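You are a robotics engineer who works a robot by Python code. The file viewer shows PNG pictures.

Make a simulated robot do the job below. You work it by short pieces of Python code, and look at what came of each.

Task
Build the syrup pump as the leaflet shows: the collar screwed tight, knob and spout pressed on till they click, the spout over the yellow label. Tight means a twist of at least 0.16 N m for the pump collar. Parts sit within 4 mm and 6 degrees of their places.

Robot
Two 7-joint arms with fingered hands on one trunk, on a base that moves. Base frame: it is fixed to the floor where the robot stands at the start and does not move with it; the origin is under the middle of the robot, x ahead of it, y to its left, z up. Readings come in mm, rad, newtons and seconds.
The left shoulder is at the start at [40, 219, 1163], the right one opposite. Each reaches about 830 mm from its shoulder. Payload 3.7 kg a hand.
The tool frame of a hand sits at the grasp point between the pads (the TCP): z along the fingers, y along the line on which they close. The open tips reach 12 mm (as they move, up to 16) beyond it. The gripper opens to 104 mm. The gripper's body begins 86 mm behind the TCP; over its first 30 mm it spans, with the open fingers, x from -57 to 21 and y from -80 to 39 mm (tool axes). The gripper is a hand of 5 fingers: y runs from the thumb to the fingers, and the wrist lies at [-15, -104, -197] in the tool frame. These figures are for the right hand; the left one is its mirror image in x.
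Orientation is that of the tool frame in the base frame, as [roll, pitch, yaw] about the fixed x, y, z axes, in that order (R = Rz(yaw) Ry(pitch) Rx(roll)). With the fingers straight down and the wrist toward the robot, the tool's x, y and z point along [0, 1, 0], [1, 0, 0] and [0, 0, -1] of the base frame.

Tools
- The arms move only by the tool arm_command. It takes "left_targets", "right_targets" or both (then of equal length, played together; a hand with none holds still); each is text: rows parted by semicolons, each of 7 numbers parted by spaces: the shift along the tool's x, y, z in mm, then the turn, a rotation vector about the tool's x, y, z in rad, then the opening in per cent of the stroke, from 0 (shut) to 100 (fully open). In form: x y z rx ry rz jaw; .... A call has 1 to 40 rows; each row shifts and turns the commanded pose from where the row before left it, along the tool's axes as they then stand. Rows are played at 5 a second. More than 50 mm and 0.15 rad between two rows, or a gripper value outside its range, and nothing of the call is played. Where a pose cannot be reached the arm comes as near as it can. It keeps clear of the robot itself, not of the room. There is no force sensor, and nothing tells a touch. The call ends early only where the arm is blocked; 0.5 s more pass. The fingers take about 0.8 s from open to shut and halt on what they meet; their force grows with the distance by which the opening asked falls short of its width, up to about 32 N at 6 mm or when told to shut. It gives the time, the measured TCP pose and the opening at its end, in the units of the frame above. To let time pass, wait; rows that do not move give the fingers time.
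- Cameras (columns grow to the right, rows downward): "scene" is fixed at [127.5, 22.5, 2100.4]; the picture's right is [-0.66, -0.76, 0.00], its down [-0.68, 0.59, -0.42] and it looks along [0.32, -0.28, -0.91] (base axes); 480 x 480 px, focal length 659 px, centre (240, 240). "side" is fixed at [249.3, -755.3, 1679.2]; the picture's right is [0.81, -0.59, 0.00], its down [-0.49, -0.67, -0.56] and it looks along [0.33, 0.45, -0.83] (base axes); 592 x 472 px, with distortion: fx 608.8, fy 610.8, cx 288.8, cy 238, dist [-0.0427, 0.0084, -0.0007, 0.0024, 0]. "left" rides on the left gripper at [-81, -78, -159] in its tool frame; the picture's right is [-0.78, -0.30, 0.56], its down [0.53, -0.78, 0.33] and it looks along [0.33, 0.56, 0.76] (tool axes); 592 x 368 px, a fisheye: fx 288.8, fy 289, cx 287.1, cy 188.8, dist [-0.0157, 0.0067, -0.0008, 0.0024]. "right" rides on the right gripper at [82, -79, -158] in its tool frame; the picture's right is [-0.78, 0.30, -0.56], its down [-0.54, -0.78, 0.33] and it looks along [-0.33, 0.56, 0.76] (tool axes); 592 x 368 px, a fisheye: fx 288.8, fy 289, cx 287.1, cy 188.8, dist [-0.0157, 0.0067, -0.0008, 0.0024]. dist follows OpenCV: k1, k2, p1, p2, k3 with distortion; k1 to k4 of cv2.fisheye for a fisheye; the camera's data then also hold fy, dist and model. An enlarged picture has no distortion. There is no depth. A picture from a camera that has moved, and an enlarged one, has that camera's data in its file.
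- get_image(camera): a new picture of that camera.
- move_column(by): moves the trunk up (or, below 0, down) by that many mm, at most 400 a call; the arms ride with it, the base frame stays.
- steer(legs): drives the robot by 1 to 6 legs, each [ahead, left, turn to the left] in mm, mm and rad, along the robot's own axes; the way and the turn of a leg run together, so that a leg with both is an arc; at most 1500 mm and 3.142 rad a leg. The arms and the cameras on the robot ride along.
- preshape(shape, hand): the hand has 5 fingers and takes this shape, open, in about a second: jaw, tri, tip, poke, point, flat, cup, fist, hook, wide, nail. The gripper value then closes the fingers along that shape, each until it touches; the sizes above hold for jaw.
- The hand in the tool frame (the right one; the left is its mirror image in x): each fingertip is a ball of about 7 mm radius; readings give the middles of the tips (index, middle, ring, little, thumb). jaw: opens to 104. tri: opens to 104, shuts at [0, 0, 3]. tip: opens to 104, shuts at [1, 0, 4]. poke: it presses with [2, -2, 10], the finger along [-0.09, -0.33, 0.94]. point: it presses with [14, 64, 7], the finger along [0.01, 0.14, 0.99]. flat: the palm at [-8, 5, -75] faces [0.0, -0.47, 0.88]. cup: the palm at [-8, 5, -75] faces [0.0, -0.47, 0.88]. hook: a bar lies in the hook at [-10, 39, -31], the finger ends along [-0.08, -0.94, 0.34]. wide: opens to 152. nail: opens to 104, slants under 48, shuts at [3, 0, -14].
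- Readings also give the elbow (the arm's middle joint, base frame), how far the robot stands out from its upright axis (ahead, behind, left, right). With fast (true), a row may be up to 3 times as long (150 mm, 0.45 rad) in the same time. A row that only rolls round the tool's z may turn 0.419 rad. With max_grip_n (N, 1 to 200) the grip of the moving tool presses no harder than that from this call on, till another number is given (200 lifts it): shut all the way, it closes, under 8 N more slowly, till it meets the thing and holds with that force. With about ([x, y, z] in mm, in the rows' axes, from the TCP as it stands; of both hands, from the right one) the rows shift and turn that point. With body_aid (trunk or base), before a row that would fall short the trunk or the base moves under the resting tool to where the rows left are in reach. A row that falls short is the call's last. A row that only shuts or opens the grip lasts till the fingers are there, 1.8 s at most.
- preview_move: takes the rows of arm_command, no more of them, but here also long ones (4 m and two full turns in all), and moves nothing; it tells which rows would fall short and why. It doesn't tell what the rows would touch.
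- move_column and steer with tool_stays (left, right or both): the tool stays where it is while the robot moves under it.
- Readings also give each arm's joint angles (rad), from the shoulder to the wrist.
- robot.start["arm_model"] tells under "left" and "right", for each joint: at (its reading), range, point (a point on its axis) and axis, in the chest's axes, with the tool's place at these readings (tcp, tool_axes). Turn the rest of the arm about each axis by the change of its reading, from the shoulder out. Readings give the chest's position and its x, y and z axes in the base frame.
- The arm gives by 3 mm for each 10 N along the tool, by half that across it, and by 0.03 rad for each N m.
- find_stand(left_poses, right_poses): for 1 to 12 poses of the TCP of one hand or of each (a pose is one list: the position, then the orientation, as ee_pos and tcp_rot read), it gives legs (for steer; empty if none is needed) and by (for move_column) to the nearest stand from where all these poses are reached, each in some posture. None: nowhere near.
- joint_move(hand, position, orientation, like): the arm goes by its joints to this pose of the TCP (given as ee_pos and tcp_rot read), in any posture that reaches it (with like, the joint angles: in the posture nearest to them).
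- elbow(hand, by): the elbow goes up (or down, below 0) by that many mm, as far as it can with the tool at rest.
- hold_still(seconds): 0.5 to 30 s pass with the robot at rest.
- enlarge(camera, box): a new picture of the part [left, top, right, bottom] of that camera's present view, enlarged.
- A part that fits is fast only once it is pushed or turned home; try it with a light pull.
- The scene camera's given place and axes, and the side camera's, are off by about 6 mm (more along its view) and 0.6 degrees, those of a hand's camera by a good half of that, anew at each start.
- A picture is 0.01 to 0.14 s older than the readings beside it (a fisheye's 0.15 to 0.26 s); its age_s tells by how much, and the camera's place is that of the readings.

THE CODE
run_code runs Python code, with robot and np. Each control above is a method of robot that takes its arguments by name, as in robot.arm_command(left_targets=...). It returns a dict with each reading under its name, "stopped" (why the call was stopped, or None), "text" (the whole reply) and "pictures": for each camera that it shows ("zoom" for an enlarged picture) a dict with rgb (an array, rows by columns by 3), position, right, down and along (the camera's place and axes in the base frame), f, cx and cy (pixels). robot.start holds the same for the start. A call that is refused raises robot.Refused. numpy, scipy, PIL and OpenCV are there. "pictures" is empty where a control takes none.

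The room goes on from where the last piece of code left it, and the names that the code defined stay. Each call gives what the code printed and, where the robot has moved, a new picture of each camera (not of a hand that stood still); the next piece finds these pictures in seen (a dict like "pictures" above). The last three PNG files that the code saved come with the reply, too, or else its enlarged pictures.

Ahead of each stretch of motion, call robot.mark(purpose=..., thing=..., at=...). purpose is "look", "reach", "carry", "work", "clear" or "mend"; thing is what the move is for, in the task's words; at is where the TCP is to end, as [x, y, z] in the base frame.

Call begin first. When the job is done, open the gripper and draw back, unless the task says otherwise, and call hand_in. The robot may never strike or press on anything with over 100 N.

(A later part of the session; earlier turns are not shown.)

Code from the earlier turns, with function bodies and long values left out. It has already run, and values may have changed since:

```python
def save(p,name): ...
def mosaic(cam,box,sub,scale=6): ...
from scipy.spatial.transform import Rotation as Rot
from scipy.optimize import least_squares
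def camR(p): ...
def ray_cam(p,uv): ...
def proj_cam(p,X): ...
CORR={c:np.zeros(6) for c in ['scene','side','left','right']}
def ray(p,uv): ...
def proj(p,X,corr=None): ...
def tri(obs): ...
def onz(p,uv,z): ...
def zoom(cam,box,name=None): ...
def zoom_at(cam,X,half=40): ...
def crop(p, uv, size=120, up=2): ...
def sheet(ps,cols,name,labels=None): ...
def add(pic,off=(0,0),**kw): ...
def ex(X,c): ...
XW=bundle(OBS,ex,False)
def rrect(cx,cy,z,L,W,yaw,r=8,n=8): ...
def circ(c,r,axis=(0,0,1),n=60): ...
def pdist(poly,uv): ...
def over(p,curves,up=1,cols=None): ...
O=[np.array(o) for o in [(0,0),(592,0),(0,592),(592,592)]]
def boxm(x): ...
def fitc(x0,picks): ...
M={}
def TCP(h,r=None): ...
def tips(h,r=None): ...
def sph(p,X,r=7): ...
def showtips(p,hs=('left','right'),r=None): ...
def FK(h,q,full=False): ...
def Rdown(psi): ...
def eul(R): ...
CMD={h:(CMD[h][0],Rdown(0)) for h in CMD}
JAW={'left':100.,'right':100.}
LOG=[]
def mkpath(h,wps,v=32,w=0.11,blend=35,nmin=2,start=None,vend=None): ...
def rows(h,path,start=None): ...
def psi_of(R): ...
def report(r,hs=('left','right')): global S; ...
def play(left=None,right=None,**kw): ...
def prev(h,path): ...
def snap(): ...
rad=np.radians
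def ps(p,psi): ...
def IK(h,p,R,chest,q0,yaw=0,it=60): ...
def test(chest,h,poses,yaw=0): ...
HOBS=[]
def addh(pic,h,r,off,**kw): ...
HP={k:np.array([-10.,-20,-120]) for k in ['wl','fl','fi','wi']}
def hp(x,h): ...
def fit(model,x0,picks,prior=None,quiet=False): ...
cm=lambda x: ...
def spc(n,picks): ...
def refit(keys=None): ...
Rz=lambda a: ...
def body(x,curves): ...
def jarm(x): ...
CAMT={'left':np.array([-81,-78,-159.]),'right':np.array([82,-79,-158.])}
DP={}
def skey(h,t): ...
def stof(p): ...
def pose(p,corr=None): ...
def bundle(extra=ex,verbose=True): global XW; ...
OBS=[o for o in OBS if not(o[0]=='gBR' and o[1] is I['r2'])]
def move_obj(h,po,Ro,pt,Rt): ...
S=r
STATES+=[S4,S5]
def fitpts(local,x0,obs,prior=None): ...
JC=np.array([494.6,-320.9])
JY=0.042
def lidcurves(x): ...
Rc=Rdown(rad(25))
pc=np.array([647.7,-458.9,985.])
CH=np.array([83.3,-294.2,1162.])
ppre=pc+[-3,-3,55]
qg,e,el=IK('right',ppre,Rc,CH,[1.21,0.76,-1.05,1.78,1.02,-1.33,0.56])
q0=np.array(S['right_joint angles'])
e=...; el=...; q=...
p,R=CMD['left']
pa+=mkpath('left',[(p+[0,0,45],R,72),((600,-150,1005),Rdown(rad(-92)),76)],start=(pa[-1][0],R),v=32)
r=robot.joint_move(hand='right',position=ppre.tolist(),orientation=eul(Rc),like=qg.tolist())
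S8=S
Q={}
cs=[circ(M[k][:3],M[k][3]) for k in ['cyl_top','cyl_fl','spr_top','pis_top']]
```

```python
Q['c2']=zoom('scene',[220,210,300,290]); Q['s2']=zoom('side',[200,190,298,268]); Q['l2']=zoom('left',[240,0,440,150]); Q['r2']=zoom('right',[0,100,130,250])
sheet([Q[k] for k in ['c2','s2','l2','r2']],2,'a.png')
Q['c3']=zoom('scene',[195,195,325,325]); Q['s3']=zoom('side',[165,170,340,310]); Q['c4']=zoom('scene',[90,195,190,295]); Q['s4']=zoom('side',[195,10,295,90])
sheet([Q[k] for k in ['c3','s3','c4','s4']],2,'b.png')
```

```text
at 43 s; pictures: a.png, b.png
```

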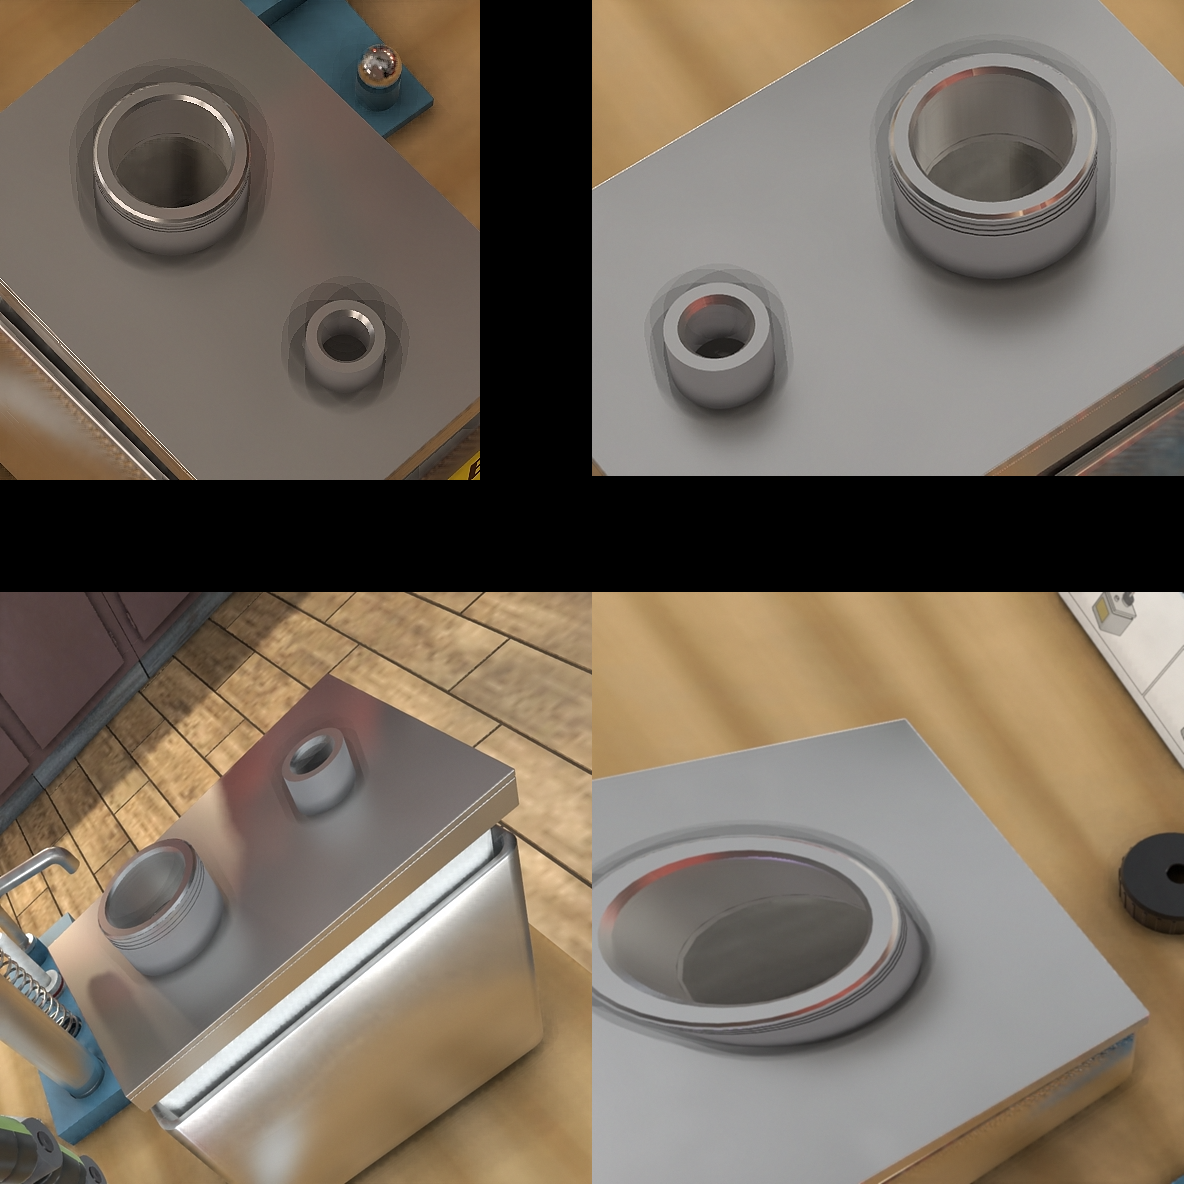

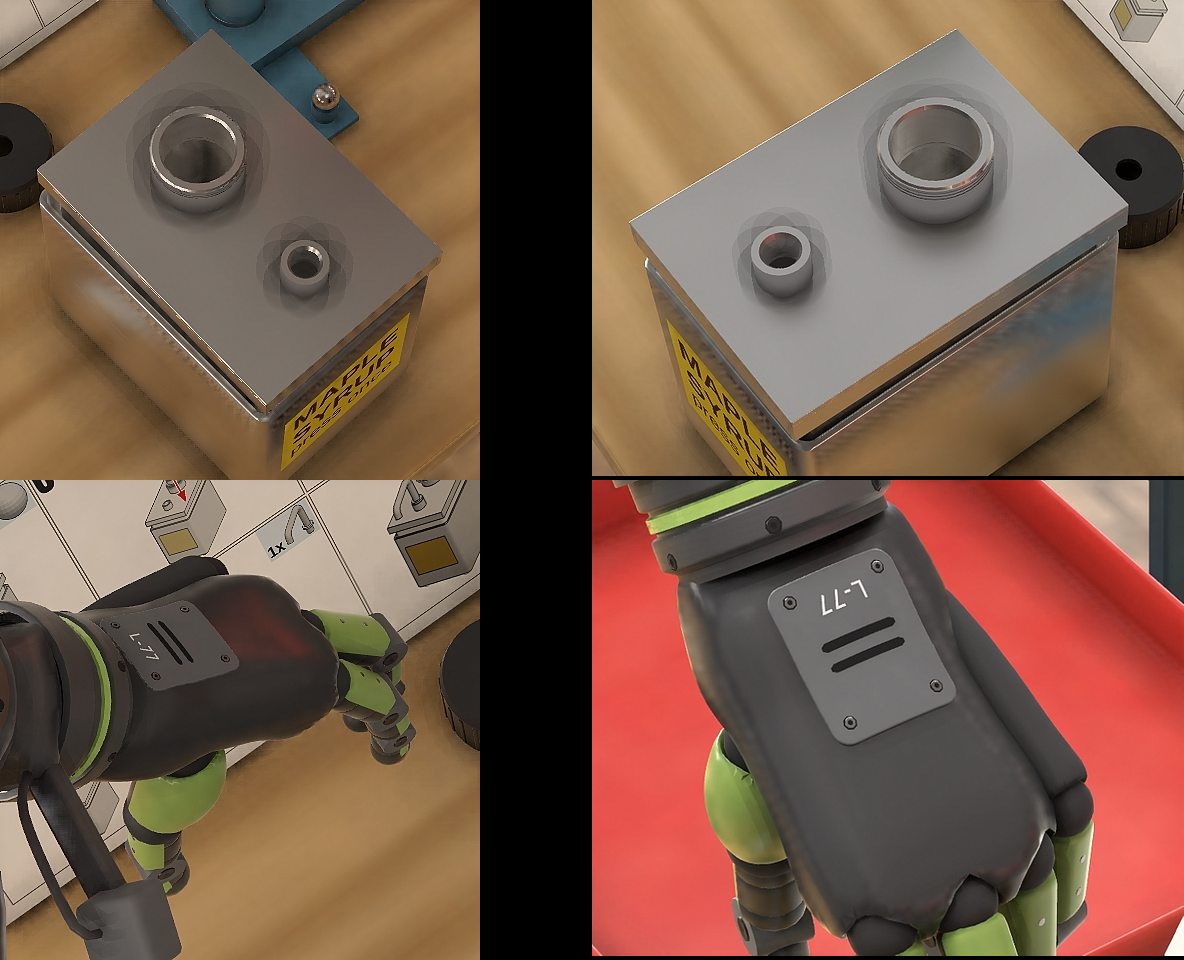

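```python
add(Q['c3'],(0,0),aFR=(211,29),aNR=(442,252),aNL=(267,404),aFL=(38,172))
add(Q['s3'],(592,0),aFL=(957,29),aFR=(1129,206),aNR=(791,424),aNL=(629,222))
add(Q['l2'],(0,592),aNR=(329,672),aNL=(515,769),aFL=(127,1096),aFR=(48,942))
add(Q['r2'],(592,592),aFL=(905,718),aFR=(1149,1016))
add(Q['r'],(0,592),rackFL=(157,783),gR2=(421,718))
add(Q['c2'],(0,0),ball=(379,66),tabR=(433,102))
addh(Q['c4'],'left',S8,(0,480),wl=(116,625),fl=(185,609),fi=(225,658),wi=(156,676))
addh(Q['s4'],'left',S8,(592,480),wi=(790,603),wl=(877,566),fl=(936,686),fi=(850,722))
addh(Q['c'],'right',S8,O[0],fi=(205,72),wi=(270,57),fl=(222,27))
HOBS=[o for o in HOBS if not(o[1] is Q['c'] and o[0]!='fi')]
def ex(X,c):
    r=[]
    for g in [['lidFL','lidFR','lidNL','lidNR'],['aFL','aFR','aNL','aNR'],['leafBL','leafBR'],['leafTL','leafTR'],['gBL','gBR'],['gTL','gTR'],['tabL','tabR'],['labTL','labTR']]:
        z=np.array([X[n][2] for n in g]); r+=list((z-z.mean())/0.2)
    return r
import inspect
src=None
_b=bundle
def bundle(extra=ex,verbose=True):
    global XW
    names=sorted({o[0] for o in OBS}); names=[n for n in names if sum(o[0]==n for o in OBS)>1]
    obs=[o for o in OBS if o[0] in names]; hn=list(HP)
    cams=list(CORR); X0=np.array([XW[n] if n in XW else tri([(p,uv) for n2,p,uv in obs if n2==n])[0] for n in names])
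    sig={'scene':[6,6,10,.0105,.0105,.0105],'side':[6,6,10,.0105,.0105,.0105],'left':[3,3,3,.006,.006,.006],'right':[3,3,3,.006,.006,.006]}
    gs=sorted({stof(o[1]) for o in obs if o[1]['cam'] in CAMT}|{skey(o[3],o[4][0]) for o in HOBS})
    ng=len(gs); nh=len(hn)
    pics={}
    for n,p,uv in obs: pics.setdefault(id(p),(p,camR(p),[],[])); pics[id(p)][2].append(names.index(n)); pics[id(p)][3].append(uv)
    hpics={}
    for n,p,uv,h,T in HOBS: hpics.setdefault((id(p),h),(p,camR(p),[],[],h,T)); hpics[(id(p),h)][2].append(hn.index(n)); hpics[(id(p),h)][3].append(uv)
    def res(x):
        c=x[:24].reshape(4,6); g=x[24:24+9*ng].reshape(-1,9); Hh=x[24+9*ng:24+9*ng+3*nh].reshape(-1,3); X=x[24+9*ng+3*nh:].reshape(-1,3); r=[]
        RC=Rot.from_rotvec(c[:,3:]).as_matrix(); RG=Rot.from_rotvec(g[:,3:6]).as_matrix()
        def ps_(p,R):
            i=cams.index(p['cam']); o=np.array(p['position'])+R@c[i,:3]; R=R@RC[i]
            if p['cam'] in CAMT:
                j=gs.index(p['st']); t=np.array(p['st'][1:]); o=t+g[j,:3]+RG[j]@(o-t); R=RG[j]@R
            return o,R
        for p,R,ii,uv in pics.values():
            o,R=ps_(p,R); r.append((proj_cam(p,(X[ii]-o)@R)-uv).ravel()/1.2)
        for p,R,ii,uv,h,(t,Rt) in hpics.values():
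            o,R=ps_(p,R); j=gs.index(skey(h,t)); Y=t+g[j,6:]+hp(Hh[ii],h)@(RG[j]@Rt).T; r.append((proj_cam(p,(Y-o)@R)-uv).ravel()/1.2)
        for i,k in enumerate(cams): r.append(c[i]/sig[k])
        r.append((g/[1.1,1.1,1.1,.002,.002,.002,.8,.8,.8]).ravel())
        if extra: r.append(extra(dict(zip(names,X)),None))
        return np.concatenate(r)
    s=least_squares(res,np.r_[np.concatenate([CORR[k] for k in cams]),np.concatenate([np.r_[DP.get(k,np.zeros(6)),0,0,0] for k in gs]),np.concatenate([HP[k] for k in hn]),X0.ravel()],x_scale='jac',loss='soft_l1',f_scale=1.5,max_nfev=80)
    c=s.x[:24].reshape(4,6)
    for i,k in enumerate(cams): CORR[k]=c[i].copy(); print(k,c[i][:3],np.degrees(c[i][3:]).round(2).tolist())
    for i,k in enumerate(gs): g=s.x[24+9*i:][:9]; DP[k]=g[:6].copy(); print(k[0],np.array(k[1:]),DP[k][:3],np.degrees(DP[k][3:]).round(2).tolist(),g[6:])
    for i,k in enumerate(hn): HP[k]=s.x[24+9*ng+3*i:][:3].copy()
    XW=dict(zip(names,s.x[24+9*ng+3*nh:].reshape(-1,3)))
    print('cost',s.cost,HP)
    if verbose:
        for n in names: print(n,XW[n],[(p['cam'][:2],round(float(np.linalg.norm(proj(p,XW[n])-uv)),1)) for n2,p,uv in obs if n2==n])
bundle()
spc('neck2',[(Q['c2'],[(108,152),(235,152),(171,94),(171,209)],O[0]),(Q['s2'],[(908,133),(1078,135),(993,67),(993,202)],O[1])]); M['neck2']=np.array([524,-320,998,19.5])
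spc('boss2',[(Q['c2'],[(317,336),(375,336),(346,309),(346,363)],O[0]),(Q['s2'],[(677,326),(756,326),(716,294),(716,359)],O[1])]); M['boss2']=np.array([446,-322,988,9.])
refit()
```

```text
state? 3.189983542136292
state? 3.498459532711352
state? 3.498459532711352
scene [-0.4  6.   5.1] [0.42, -0.66, -0.11]
side [-1.3 -6.7 -1.3] [0.14, -0.02, 0.0]
left [ 2.3 -4.4  2.8] [-0.11, -0.2, -0.02]
right [ 5.6 -2.9  1.1] [-0.01, 0.15, 0.06]
left [ 419.6  -72.9 1085.6] [-2.3  0.4  0.9] [0.01, 0.0, 0.02] [ 0.5 -0.2  0. ]
left [507.3 -23.2 986.1] [-0.6 -1.3 -0.4] [-0.0, 0.01, -0.01] [ 0.6 -0.1  0.3]
left [ 523.6 -318.6 1023.3] [-0.9 -0.2  0. ] [0.02, 0.01, -0.18] [ 0. -0. -0.]
left [ 561.4 -322.1 1109.6] [ 0.2 -1.2 -0.1] [-0.06, -0.04, 0.04] [-0.1  0.4 -0.3]
left [ 600.8 -149.  1006.1] [ 0.2 -0.3 -0.6] [0.04, 0.04, 0.08] [ 0.2  0.3 -0.2]
right [ 320.3 -433.3 1125.6] [0.1 0.5 1.6] [0.05, -0.09, -0.05] [-0.6 -0.   0.4]
right [ 404.4 -724.7 1125.3] [ 0.4 -0.6 -1. ] [-0.08, 0.05, -0.01] [0. 0. 0.]
right [ 643.8 -463.2 1040.1] [ 0.1 -0.2 -0.1] [-0.02, 0.04, 0.01] [ 0.5  1.  -0.2]
cost 121.78553581756738 {'wl': array([ -25.7,  -24.7, -137.9]), 'fl': array([ -25.7,   -0.1, -119.3]), 'fi': array([  -1.5,   -0.1, -119.5]), 'wi': array([  -1.5,  -24.9, -137.8])}
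aFL [ 577.5 -261.1  974.5] [('sc', 2.4), ('si', 0.8), ('le', 0.9), ('ri', 0.3)]
aFR [ 580.3 -382.5  974.6] [('sc', 2.0), ('si', 0.7), ('le', 3.4), ('ri', 0.5)]
aNL [ 406.8 -265.9  974.5] [('sc', 0.9), ('si', 0.4), ('le', 0.5)]
aNR [ 409.7 -386.2  974.5] [('sc', 0.7), ('si', 0.6), ('le', 0.2)]
ball [ 562.  -455.   831.5] [('sc', 1.0), ('si', 0.3), ('ri', 0.3), ('ri', 2.9), ('le', 0.9), ('sc', 0.6)]
boss [ 447.  -175.3  833.9] [('ri', 0.6), ('le', 1.5), ('sc', 0.9)]
g10 [ 759.1 -165.4  892.5] [('sc', 2.2), ('si', 2.5), ('ri', 0.8), ('le', 1.1)]
g12 [ 755.9 -365.6  890.1] [('si', 0.8), ('ri', 1.6), ('le', 1.6), ('le', 1.0)]
g4 [ 843.2 -369.6 1043.2] [('sc', 3.2), ('ri', 5.4), ('le', 1.1), ('le', 0.3)]
g6 [ 801.4 -166.1  969.2] [('sc', 5.0), ('si', 1.4), ('ri', 2.6), ('le', 1.2)]
g7 [ 801.1 -267.   967.1] [('ri', 1.6), ('si', 1.2), ('le', 1.5)]
g8 [ 798.6 -367.7  968.4] [('sc', 1.9), ('si', 2.3), ('ri', 3.9), ('le', 3.1), ('le', 1.4), ('le', 0.3)]
gBL [722.5 -63.  815. ] [('sc', 2.9), ('si', 1.7), ('ri', 1.9), ('le', 3.7)]
gBR [ 709.3 -464.9  814.9] [('si', 0.4), ('le', 0.5)]
gR1 [ 796.6 -466.4  968.4] [('sc', 1.2), ('si', 0.7), ('ri', 1.7), ('le', 0.9), ('le', 0.4)]
gR2 [ 752.7 -465.3  891.7] [('sc', 1.4), ('si', 1.2), ('le', 1.4), ('le', 1.2), ('ri', 2.2), ('le', 1.6), ('ri', 0.8)]
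gTL [ 849.9  -66.4 1043.7] [('sc', 2.8), ('si', 1.4), ('le', 0.8)]
gTR [ 840.2 -468.4 1043.6] [('sc', 0.1), ('si', 0.3), ('ri', 1.1), ('le', 0.2), ('le', 1.2)]
labBL [ 406.7 -281.   841.7] [('sc', 0.2), ('ri', 0.2)]
labTL [ 407.  -281.1  918. ] [('sc', 1.3), ('ri', 0.8)]
labTR [ 410.4 -370.4  918. ] [('sc', 1.3), ('ri', 0.9)]
leafBL [716.8 -54.3 809.4] [('sc', 0.4), ('si', 2.2), ('ri', 1.0), ('le', 1.9), ('le', 1.3)]
leafBR [ 706.  -472.3  809.4] [('sc', 0.6), ('le', 2.0), ('le', 2.0), ('ri', 2.0)]
leafTL [ 868.1  -57.5 1069.7] [('sc', 1.0), ('le', 1.4)]
leafTR [ 856.3 -477.4 1069.7] [('le', 1.3), ('sc', 1.4), ('si', 0.7), ('ri', 0.9), ('le', 1.1), ('ri', 1.6), ('le', 0.6)]
lidFL [ 581.8 -117.5  818.7] [('ri', 0.7), ('si', 0.7), ('ri', 0.1), ('le', 0.7), ('le', 1.3)]
lidFR [ 578.9 -239.1  818.8] [('sc', 0.6), ('le', 1.1), ('le', 3.6), ('le', 0.9)]
lidNL [ 411.6 -113.7  818.7] [('si', 0.3), ('ri', 1.2), ('le', 0.2), ('le', 1.7), ('sc', 0.7), ('le', 0.6)]
lidNR [ 408.8 -234.4  818.8] [('sc', 0.8), ('ri', 0.6), ('le', 0.2), ('le', 0.8), ('sc', 0.4), ('le', 0.5)]
neck [ 524.5 -177.2  844.8] [('sc', 1.0), ('si', 1.3), ('ri', 1.5), ('le', 1.4), ('sc', 2.8)]
rackFL [ 689.4 -429.8  823. ] [('sc', 1.3), ('ri', 0.8), ('le', 0.6), ('le', 1.0), ('le', 0.9), ('ri', 1.3)]
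rackNR [ 595.  -651.6  827.1] [('le', 1.1), ('ri', 0.3), ('le', 0.9)]
tabL [ 548.3 -440.   810.2] [('sc', 0.5), ('si', 1.7), ('ri', 2.9), ('ri', 1.5), ('le', 2.5)]
tabR [ 546.7 -469.   810.2] [('sc', 0.2), ('si', 0.4), ('ri', 1.4), ('ri', 0.9), ('le', 2.9), ('sc', 2.6)]
housing [495.023, -321.768, 943.788, 172.593, 122.269, 0.032, 809.128, 7.391]
jar [512.918, -26.348, 954.01, 161.931, 111.392, -0.127, 813.355, 8.523]
cyl_top [ 647.2 -460.1  987.4   17.6]
cyl_fl [ 647.1 -460.1  974.3   22.5]
cyl_hole [ 647.4 -459.9  825.2   18.7]
spr_top [ 643.6 -519.9  919.7   12.2]
spr_hole [ 643.9 -520.2  824.3   13.4]
pis_top [ 641.1 -577.2  893.5    5.8]
pis_head [ 640.5 -577.1  834.7   13. ]
spout_fl [ 642.  -632.8  844.2   10.8]
knob_top [ 411.7 -517.2  823.4   17.9]
knob_bot [ 411.6 -517.1  805.6   18.1]
col_top [ 659.4 -291.5  833.7   28.4]
col_hole [ 659.7 -291.5  833.4    6.8]
neck [ 524.8 -177.5  844.5   24.3]
boss [ 447.  -175.3  834.8   12.3]
neck2 [ 523.8 -323.2  999.9   19.6]
boss2 [ 445.6 -325.2  991.1    8.9]
at 43 s; pictures: none, as the robot has not moved
```

```python
LPARK=pose(Q['l2'])
pc=np.array([647.2,-460.1,986.])
pa=mkpath('right',[(pc+[0,0,18],Rc,62),(pc,Rc,52)],v=14,blend=10)
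pa+=[(pc,Rc,j) for j in (43,34,25,22)]
r=play(right=pa,max_grip_n=18); print(r['right_fingertips'])
snap()
a=zoom_at('right',pc,60); b=zoom_at('scene',pc+[0,0,-40],55); c=zoom_at('left',pc+[0,0,-40],50)
cs=[circ(M[k][:3],M[k][3]) for k in ['cyl_top','cyl_fl','cyl_hole']]
sheet([over(p,cs) for p in (a,b,c)],2,'a.png')
```

```text
right t=46.5 p=[ 646.1 -459.7  986. ] psi=25.1 err=[-1.1  0.4  0. ] rerr(deg)=[0.01, 0.11, 0.11] grip=27.4 q=[1.34, 0.79, -1.19, 1.7, 1.16, -1.22, 0.45] elbow=[354.2, -721.8, 1120.8]
[[9.2, 20.4, 4.6], [-8.2, 22.1, 3.8], [-24.1, -7.7, -62.2], [-36.2, -8.3, -68.0], [0.3, -19.9, 2.6]]
state? 3.150075166404635
state? 3.150075166404635
at 46 s; pictures: scene, right, side, a.png
```

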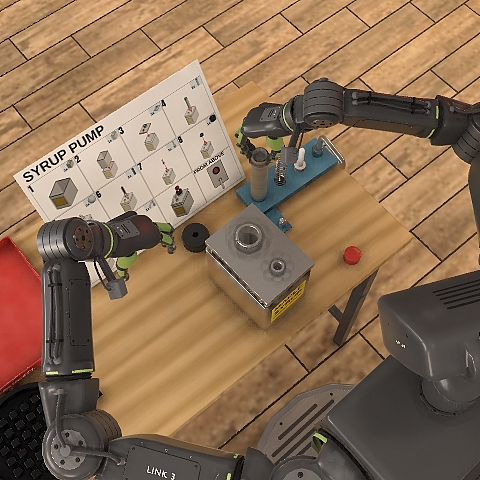

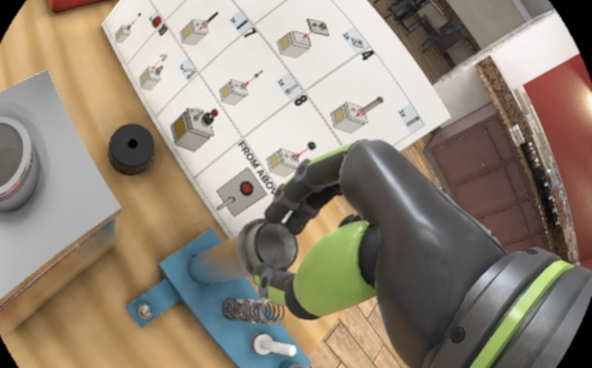

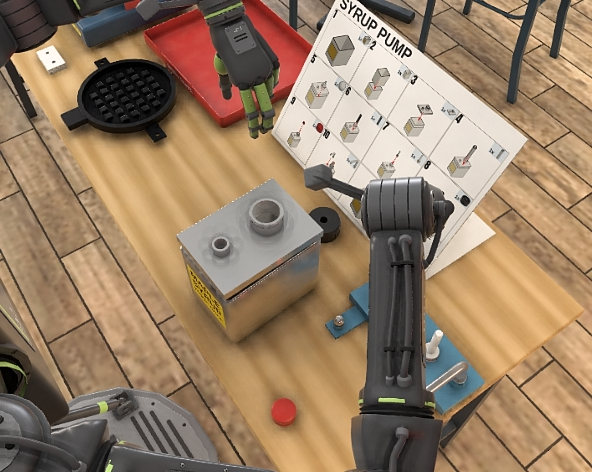

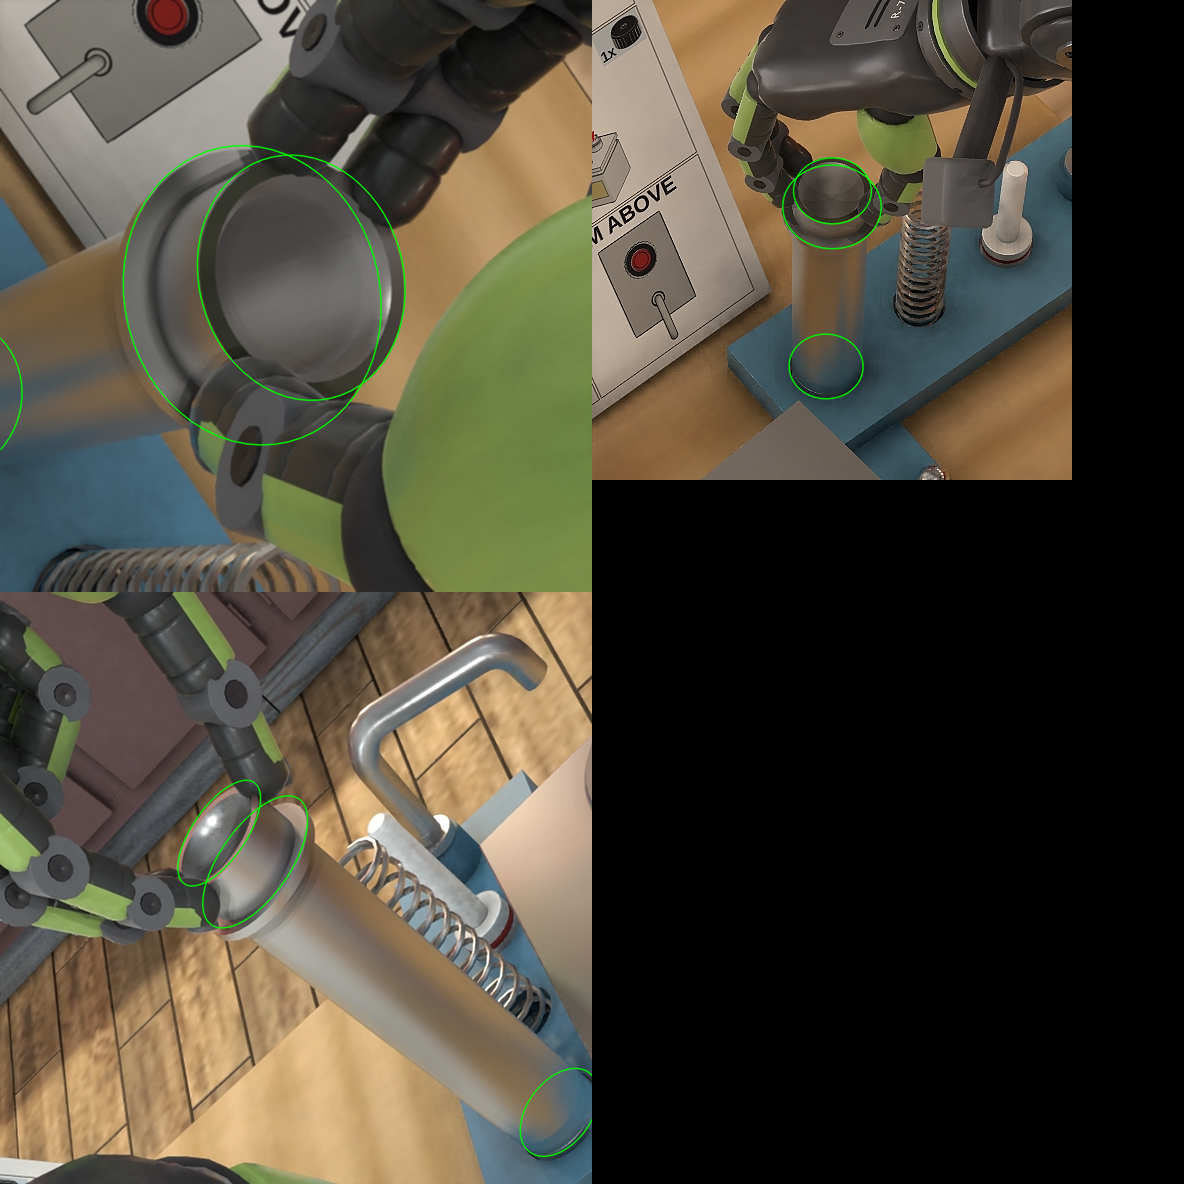

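```python
NK=np.array([523.8,-323.2])
robot.mark(purpose='carry',thing='cylinder',at=[*NK,1017])
pa=mkpath('right',[(pc+[0,0,22],)],v=9)[:-1]
pa+=mkpath('right',[(pc+[0,0,215],),((*NK,1196),)],v=28,blend=45,start=(pa[-1][0],Rc))
r=play(right=pa); print(r['right_fingertips'])
def stof(p):
    if 'st' not in p:
        h=p['cam']; p['st']=skey(h,TCP(h)[0])
    return p['st']
_pose=pose
def pose(p,corr=None):
    if 'fix' in p: return p['fix']
    return _pose(p,corr)
def zoom(cam,box,name=None):
    r=robot.enlarge(camera=cam,box=[int(round(b)) for b in box]); p=r['pictures']['zoom']; p['cam']=cam
    if cam in CAMT: stof(p)
    if cam=='left' and LPARK is not None: p['fix']=LPARK
    return p
snap(); S9=S
T={}
T['c']=zoom_at('scene',[*NK,1090],60); T['s']=zoom_at('side',[*NK,1090],90); T['l']=zoom_at('left',[*NK,1020],60); T['r']=zoom_at('right',[*NK,1090],90)
def cylc(b,t): 
    b=np.array(b,float);t=np.array(t,float);a=(t-b)/np.linalg.norm(t-b)
    return [circ(t,17.6,a),circ(t-13*a,22.5,a),circ(b,17.6,a)]
nk=[circ(M['neck2'][:3],19.6),circ(M['boss2'][:3],8.9)]
sheet([over(T[k],cylc([*NK,1019],[*NK,1197.4])+nk) for k in ['c','s','l','r']],2,'a.png')
```

```text
right t=51.1 p=[ 525.5 -323.  1196.6] psi=25.1 err=[1.7 0.2 0.6] rerr(deg)=[0.01, 0.11, 0.11] grip=22.0 q=[1.83, 0.46, -1.09, 1.81, 1.42, -1.71, 0.9] elbow=[402.9, -633.5, 1248.1]
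[[8.9, 19.8, 3.8], [-10.0, 19.3, 4.0], [-25.1, -7.6, -55.3], [-35.8, -8.2, -62.0], [0.1, -18.6, 3.4]]
at 51 s; pictures: scene, right, side, a.png
```

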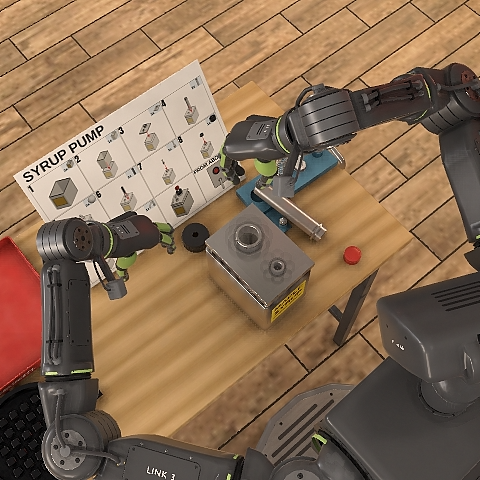

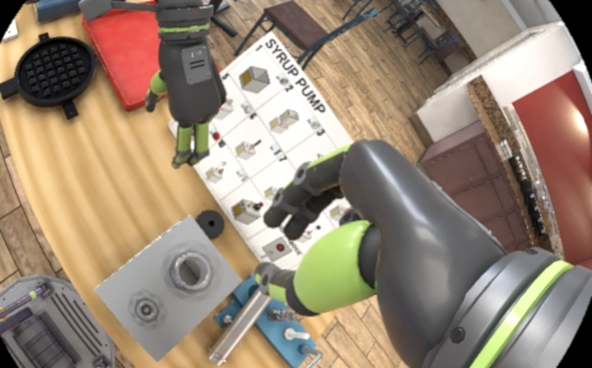

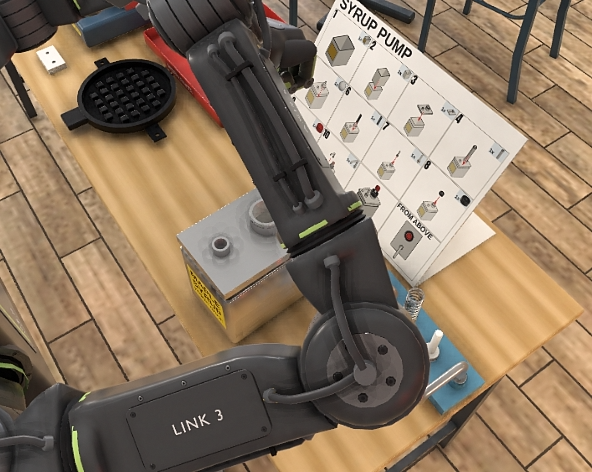

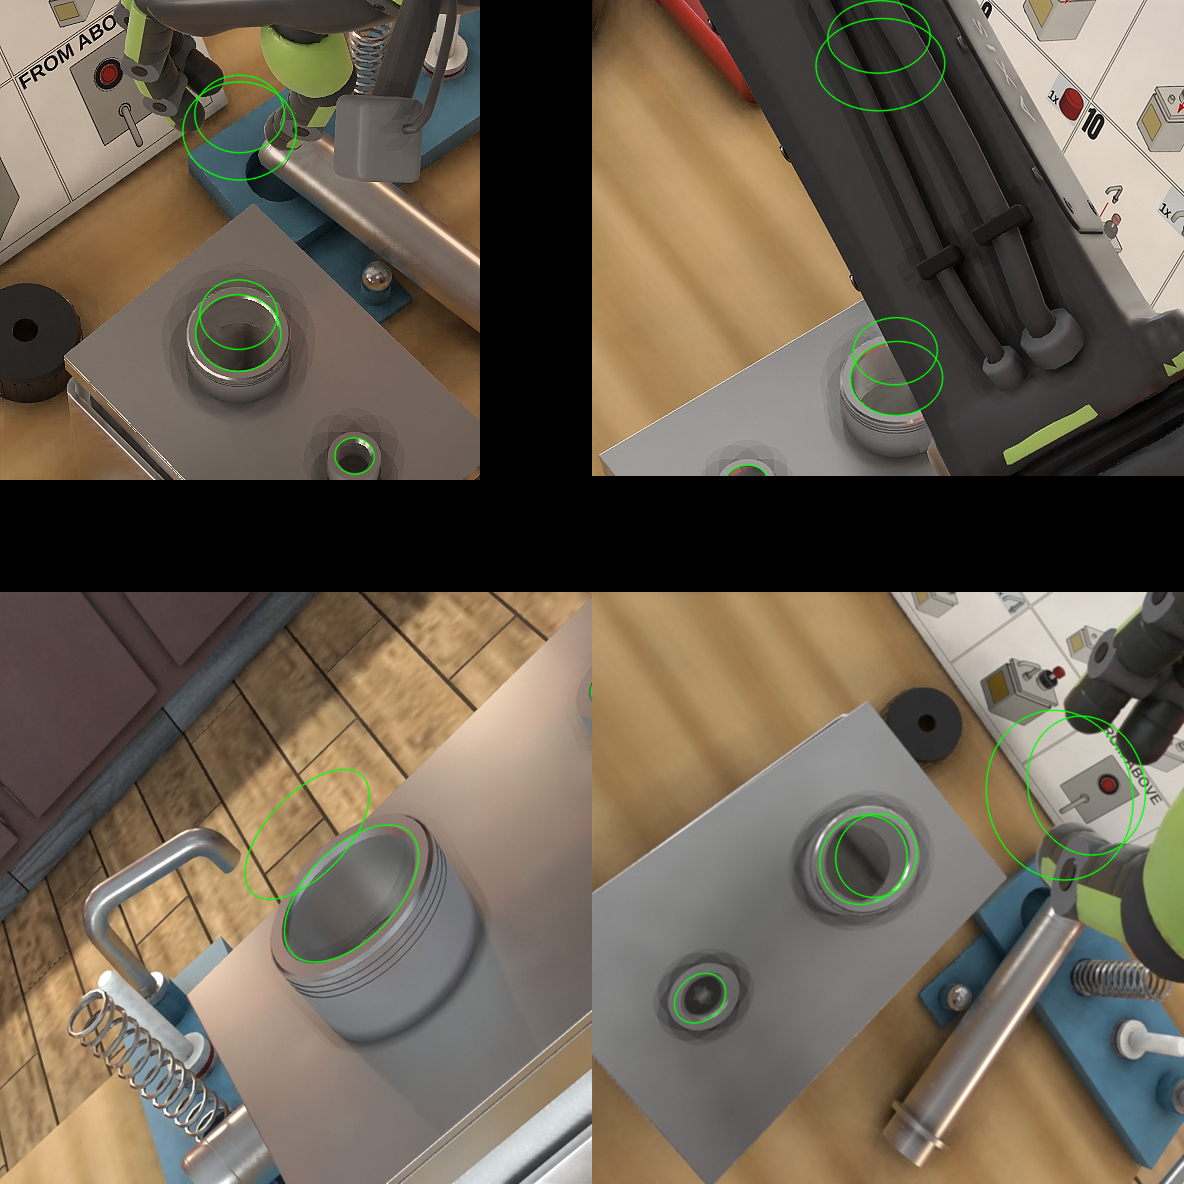

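```python
U={}
U['c']=zoom('scene',[240,160,340,260]); U['r']=zoom('right',[195,270,325,368]); U['l']=zoom('left',[225,30,305,150]); U['c2']=zoom('scene',[270,125,350,205])
sheet([U[k] for k in ['c','r','l','c2']],2,'a.png')
U['s']=zoom('side',[390,280,490,410]);U['c3']=zoom('scene',[275,190,355,270]); U['c4']=zoom('scene',[235,160,315,240])
sheet([U[k] for k in ['c3','c4','s']],2,'b.png')
```

```text
at 51 s; pictures: a.png, b.png
```

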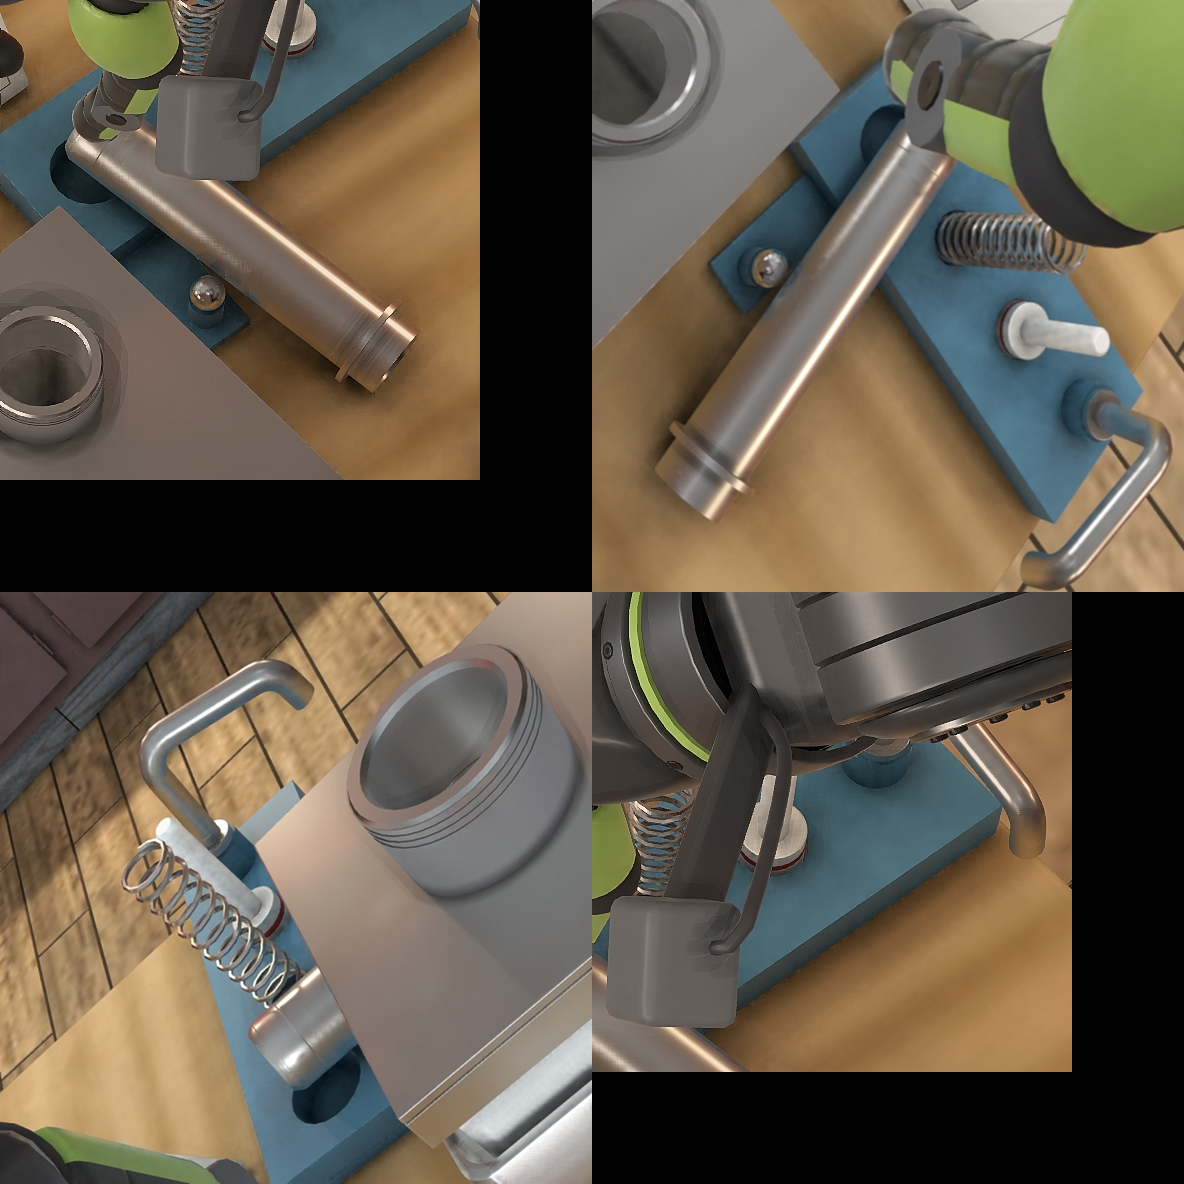

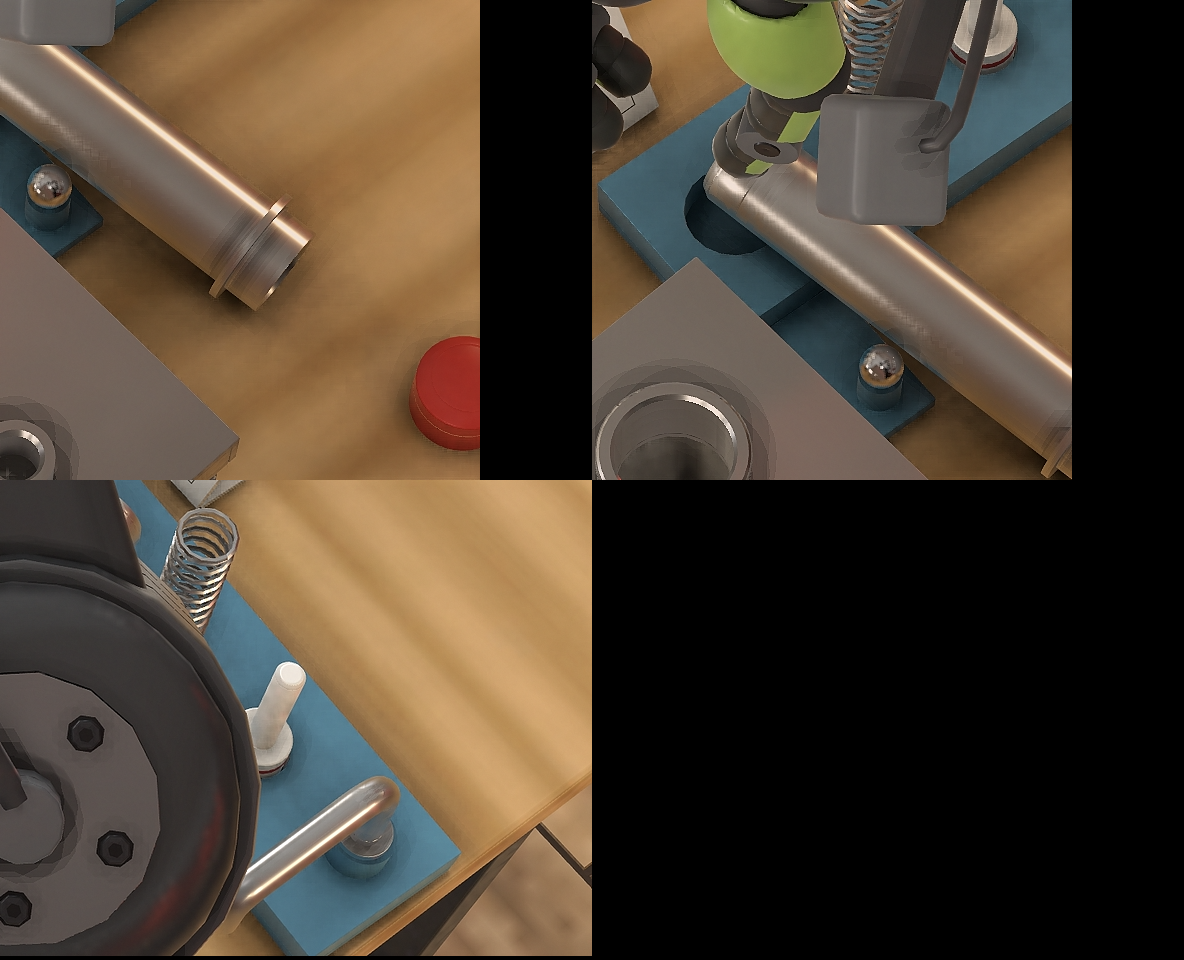

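```python
def axis_of(x): # x[:3] top centre, x[3]=yaw of up-axis, x[4]=elevation
    return np.array([np.cos(x[4])*np.cos(x[3]),np.cos(x[4])*np.sin(x[3]),np.sin(x[4])])
def sil(p,c,a,r,s0,s1):
    o,_=pose(p); n=np.cross(a,c-o); d=np.linalg.norm(n); n/=d; m=np.cross(a,n); m*=np.sign(m@(o-c)); k=r/d
    return [np.array([c+a*s+r*(sg*np.sqrt(1-k*k)*n+k*m) for s in np.linspace(s0,s1,8)]) for sg in (1,-1)]
def raydist(p,uv,c,a):
    o,d=ray(p,uv); n=np.cross(a,d); return abs((o-c)@n)/np.linalg.norm(n)
def fit2(x0,axf,sils,rings,prior=None):
    # axf(x)->(c,a); sils:(pic,r,uvs,off); rings:(pic,s or callable,r,uvs,off)
    def res(x):
        c,a=axf(x); r=[]
        for p,rr,uvs,off in sils:
            k=p['f']/np.linalg.norm(c-pose(p)[0])
            for uv in uvs: r.append((raydist(p,np.array(uv)-off,c,a)-rr)*min(k,5))
        for p,s,rr,uvs,off in rings:
            poly=proj(p,circ(c+a*(s(x) if callable(s) else s),rr,a))
            for uv in uvs: r.append(pdist(poly,np.array(uv,float)-off))
        return np.array(r+(list(prior(x)) if prior else []))
    s=least_squares(res,x0,loss='soft_l1',x_scale='jac'); print('fit',s.x.round(3).tolist(),res(s.x)); return s.x
xc=fit2([480,-492,828,np.pi,-0.1,178],lambda x:(x[:3],axis_of(x)),
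 [(U['c3'],17.6,[(120,93),(262,202),(0,118),(208,273)],O[0]),(U['c4'],17.6,[(900,338),(1040,455),(1072,358),(915,226),(740,216)],O[1]),(U['r'],17.6,[(897,135),(830,226),(690,423),(950,175),(745,472)],O[1]),(U['l'],17.6,[(315,969),(280,996),(360,1045),(325,1074)],O[2])],
 [(U['c3'],0,17.6,[(312,238),(254,310),(290,281)],O[0]),(U['c3'],-15,22.5,[(286,196),(212,295)],O[0]),(U['r'],0,17.6,[(656,467),(713,520)],O[1]),(U['l'],lambda x:-x[5],15,[(249,1030),(292,1087)],O[2])])
u=axis_of(xc); top=xc[:3]; print(u,top-u*xc[5])
def cylc2(p,top,u,L=178): return [circ(top,17.6,u),circ(top-13*u,22.5,u),circ(top-17*u,22.5,u),circ(top-(L-3)*u,17.6,u)]+sil(p,top,u,17.6,-L+3,0)
sheet([over(U[k],cylc2(U[k],top,u,xc[5])+[sph(U[k],XW['ball'],8)]) for k in ['c','r','l','c4']],2,'a.png')
```

```text
fit [486.381, -499.692, 818.335, 3.311, -0.137, 176.455] [-9.8 -6.5  6.6 -2.8 -4.8 -1.3 -1.5  3.8  0.3 -1.3 -1.1 -4.1 -2.8 -3.2 -0.3  2.   1.5  0.8 -0.4  0.1  7.7  2.9 -0.  -0.4  0.7  4.   0.6]
[-1.  -0.2 -0.1] [ 658.7 -470.2  842.4]
at 51 s; pictures: a.png
```

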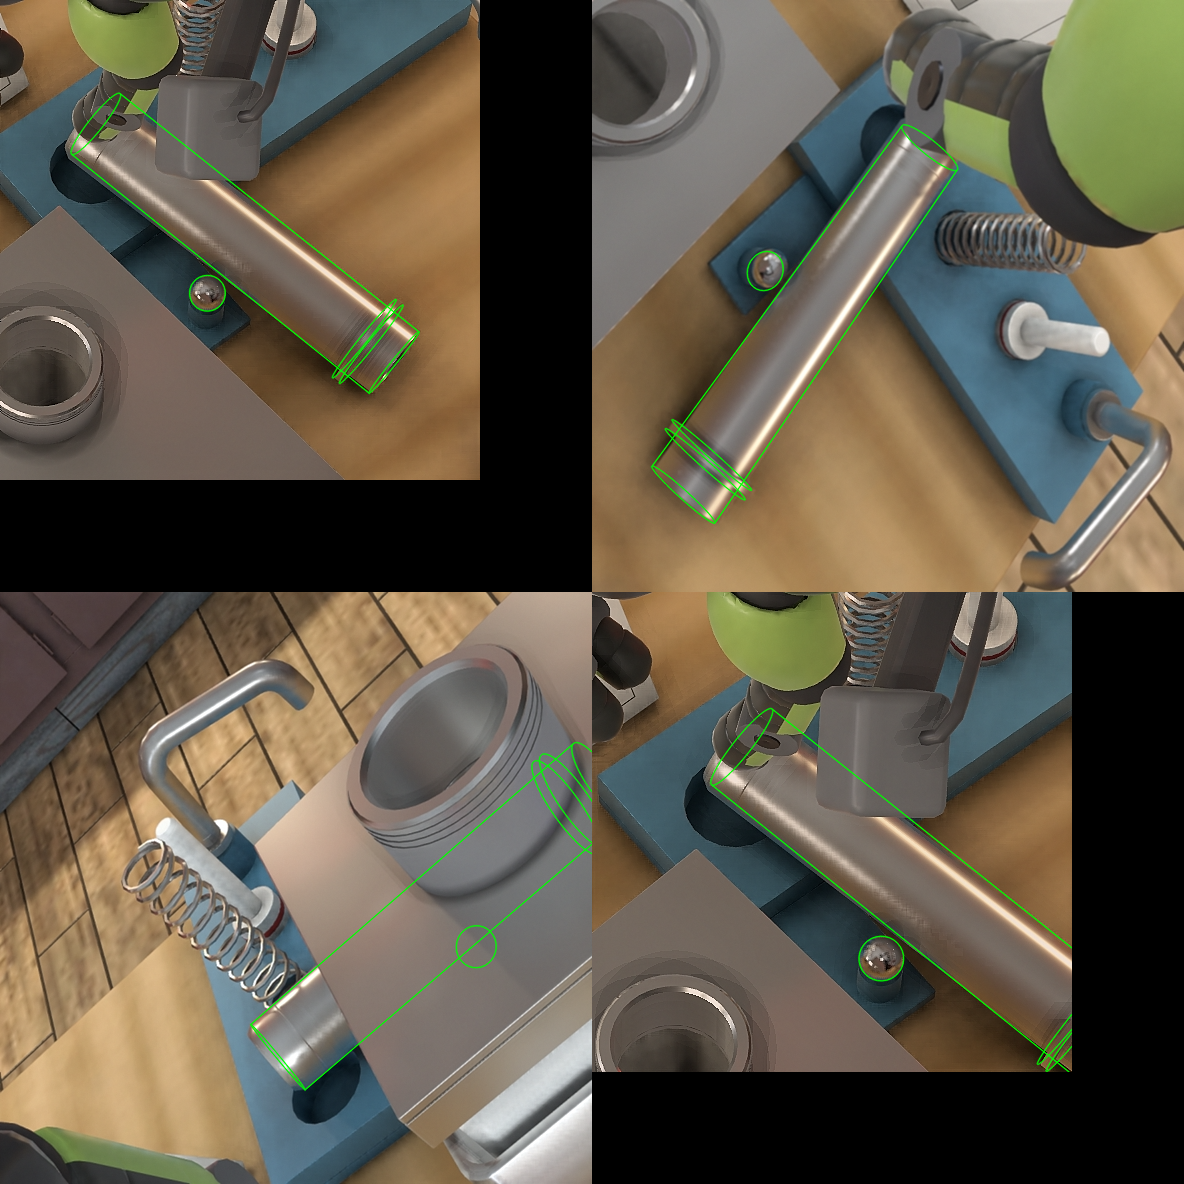

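```python
def pri(x):
    a=axis_of(x); c=x[:3]; s=(608-c[0])/a[0]
    return [((c-15*a)[2]-828.3)/.2,((c+s*a)[2]-842.3)/.2]
csil=[(U['c3'],17.6,[(262,202),(0,118),(208,273)],O[0]),(U['c4'],17.6,[(900,338),(1040,455),(1072,358),(915,226),(740,216)],O[1]),(U['r'],17.6,[(897,135),(830,226),(690,423),(950,175),(745,472)],O[1]),(U['l'],17.6,[(315,969),(280,996),(360,1045),(325,1074)],O[2])]
crin=[(U['c3'],0,17.6,[(312,238),(254,310),(290,281)],O[0]),(U['c3'],-15,22.5,[(286,196),(212,295)],O[0]),(U['r'],0,17.6,[(656,467),(713,520)],O[1]),(U['l'],lambda x:-x[5],15,[(249,1030),(292,1087)],O[2])]
xc=fit2(xc,lambda x:(x[:3],axis_of(x)),csil,crin,pri); u=axis_of(xc); top=xc[:3]; print(u.round(3).tolist(),top-u*xc[5])
def Rgrasp(u,yh,beta):
    y=np.array(yh,float); y-=u*(y@u); y/=np.linalg.norm(y); w=np.cross(u,y)   # w: pointing dir for beta=0
    x=np.cos(beta)*u+np.sin(beta)*w; z=np.cross(x,y); return np.array([x,y,z]).T
beta=rad(30)
Rg=Rgrasp(u,[0,1,0],beta); print(Rg.round(2).tolist(), (Rg.T@u).round(2).tolist())
pgc=top-36*u
def chain(wps,q,h='right',start=None):
    pa=mkpath(h,wps,start=start,w=.14,v=45)
    for i,(p,R,j) in enumerate(pa):
        q,e,el=IK(h,p,R,CH,q,it=12)
        if i%3==0 or i==len(pa)-1 or e>1: print(i,p,round(e,1),q.round(2).tolist(),el)
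    return q
for az in (40,60,80):
    yh=[np.sin(rad(az)),-np.cos(rad(az)),0]; Ru=Rgrasp(np.array([0,0,1.]),yh,beta)
    print('az',az,Ru[:,2].round(2).tolist())
    wps=[(pgc+[-20,-10,90],Rg),(pgc,Rg),(pgc+[30,-10,200],Rot.from_matrix([Rg,Ru]).mean().as_matrix()),((*NK,1165),Ru),((*NK,1020),Ru)]
    print(prev('right',mkpath('right',wps[:2],v=150,w=.5)+[(np.array(w[0],float),w[1],20) for w in wps[2:]]))
chain(wps,np.array(S['right_joint angles']))
```

```text
fit [484.534, -496.775, 826.675, 3.307, -0.108, 176.355] [ -7.8   5.4  -2.1  -5.4  -0.5  -2.5   4.5  -1.8  -3.3  -2.5  -4.3  -1.4  -4.   -4.9  -1.7   5.1   3.6   0.2   0.8   7.4   0.3   0.7  -4.1  -2.    2.2   1.6
  -0.1 -10.4]
[-0.981, -0.163, -0.108] [ 657.5 -468.   845.7]
[[-0.79, -0.16, 0.58], [-0.14, 0.99, 0.08], [-0.59, -0.02, -0.81]] [0.87, -0.0, -0.5]
az 40 [0.66, 0.56, -0.5]
right hand would fall short: row 7, 8 (row 7: joint 4 at its end (1 is at the shoulder); short by 129.0 mm and 0.803 rad; another posture of the arm reaches the last pose; with body_aid the robot looks for a place from which the rows are in reach)
right fingertips at the last pose, as now bent (base frame): [[542.0, -333.0, 1026.0], [535.0, -338.0, 1011.0], [473.0, -356.0, 1026.0], [464.0, -363.0, 1020.0], [514.0, -307.0, 1019.0]]
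az 60 [0.43, 0.75, -0.5]
every row is in reach
right fingertips at the last pose, as now bent (base frame): [[544.0, -326.0, 1026.0], [540.0, -334.0, 1011.0], [488.0, -372.0, 1026.0], [481.0, -381.0, 1020.0], [509.0, -311.0, 1019.0]]
az 80 [0.15, 0.85, -0.5]
every row is in reach
right fingertips at the last pose, as now bent (base frame): [[544.0, -319.0, 1026.0], [542.0, -327.0, 1011.0], [507.0, -381.0, 1026.0], [504.0, -392.0, 1020.0], [506.0, -317.0, 1019.0]]
0 [ 523.  -329.4 1186.4] 0.0 [1.87, 0.51, -1.18, 1.85, 1.46, -1.6, 0.87] [ 392.  -650.2 1255.8]
3 [ 516.2 -379.5 1108.7] 0.0 [1.74, 0.81, -1.28, 2.14, 1.38, -1.29, 0.49] [ 350.1 -726.8 1209.7]
6 [ 509.1 -432.4 1026.8] 0.0 [1.51, 1.11, -1.34, 2.28, 1.34, -0.96, -0.1] [ 281.1 -785.7 1158.8]
9 [ 502.  -485.5  944. ] 0.0 [1.28, 1.33, -1.43, 2.23, 1.56, -0.65, -0.99] [ 214.4 -813.7 1138.9]
12 [ 517.7 -492.6  848.6] 0.0 [1.06, 1.24, -1.49, 2.03, 1.62, -0.47, -1.38] [ 229.4 -804.2 1105.7]
15 [ 530.9 -494.6  904.1] 0.0 [1.08, 1.27, -1.35, 1.99, 1.9, -0.54, -1.16] [ 223.2 -808.  1115.1]
18 [ 541.7 -498.2  976.1] 0.0 [1.14, 1.31, -1.23, 1.97, 2.03, -0.61, -0.78] [ 215.8 -812.2 1127.9]
21 [ 547.1 -483.5 1042.2] 0.0 [1.22, 1.32, -1.17, 2.0, 1.97, -0.6, -0.21] [ 216.4 -813.  1137.9]
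24 [ 538.2 -421.5 1090.7] 0.0 [1.37, 1.24, -1.22, 2.16, 1.5, -0.57, 0.78] [ 240.3 -805.1 1146.5]
27 [ 528.8 -357.5 1139. ] 0.0 [1.44, 1.06, -1.15, 2.28, 1.09, -0.82, 1.7] [ 291.4 -779.1 1149.3]
30 [ 523.8 -323.2 1101.9] 0.0 [1.27, 0.93, -1.13, 2.36, 0.77, -0.96, 2.11] [ 318.5 -755.1 1112.1]
33 [ 523.8 -323.2 1020. ] 0.0 [0.96, 0.93, -1.12, 2.34, 0.49, -0.86, 2.09] [ 295.2 -753.5 1053.7]
at 51 s; pictures: scene, side
```

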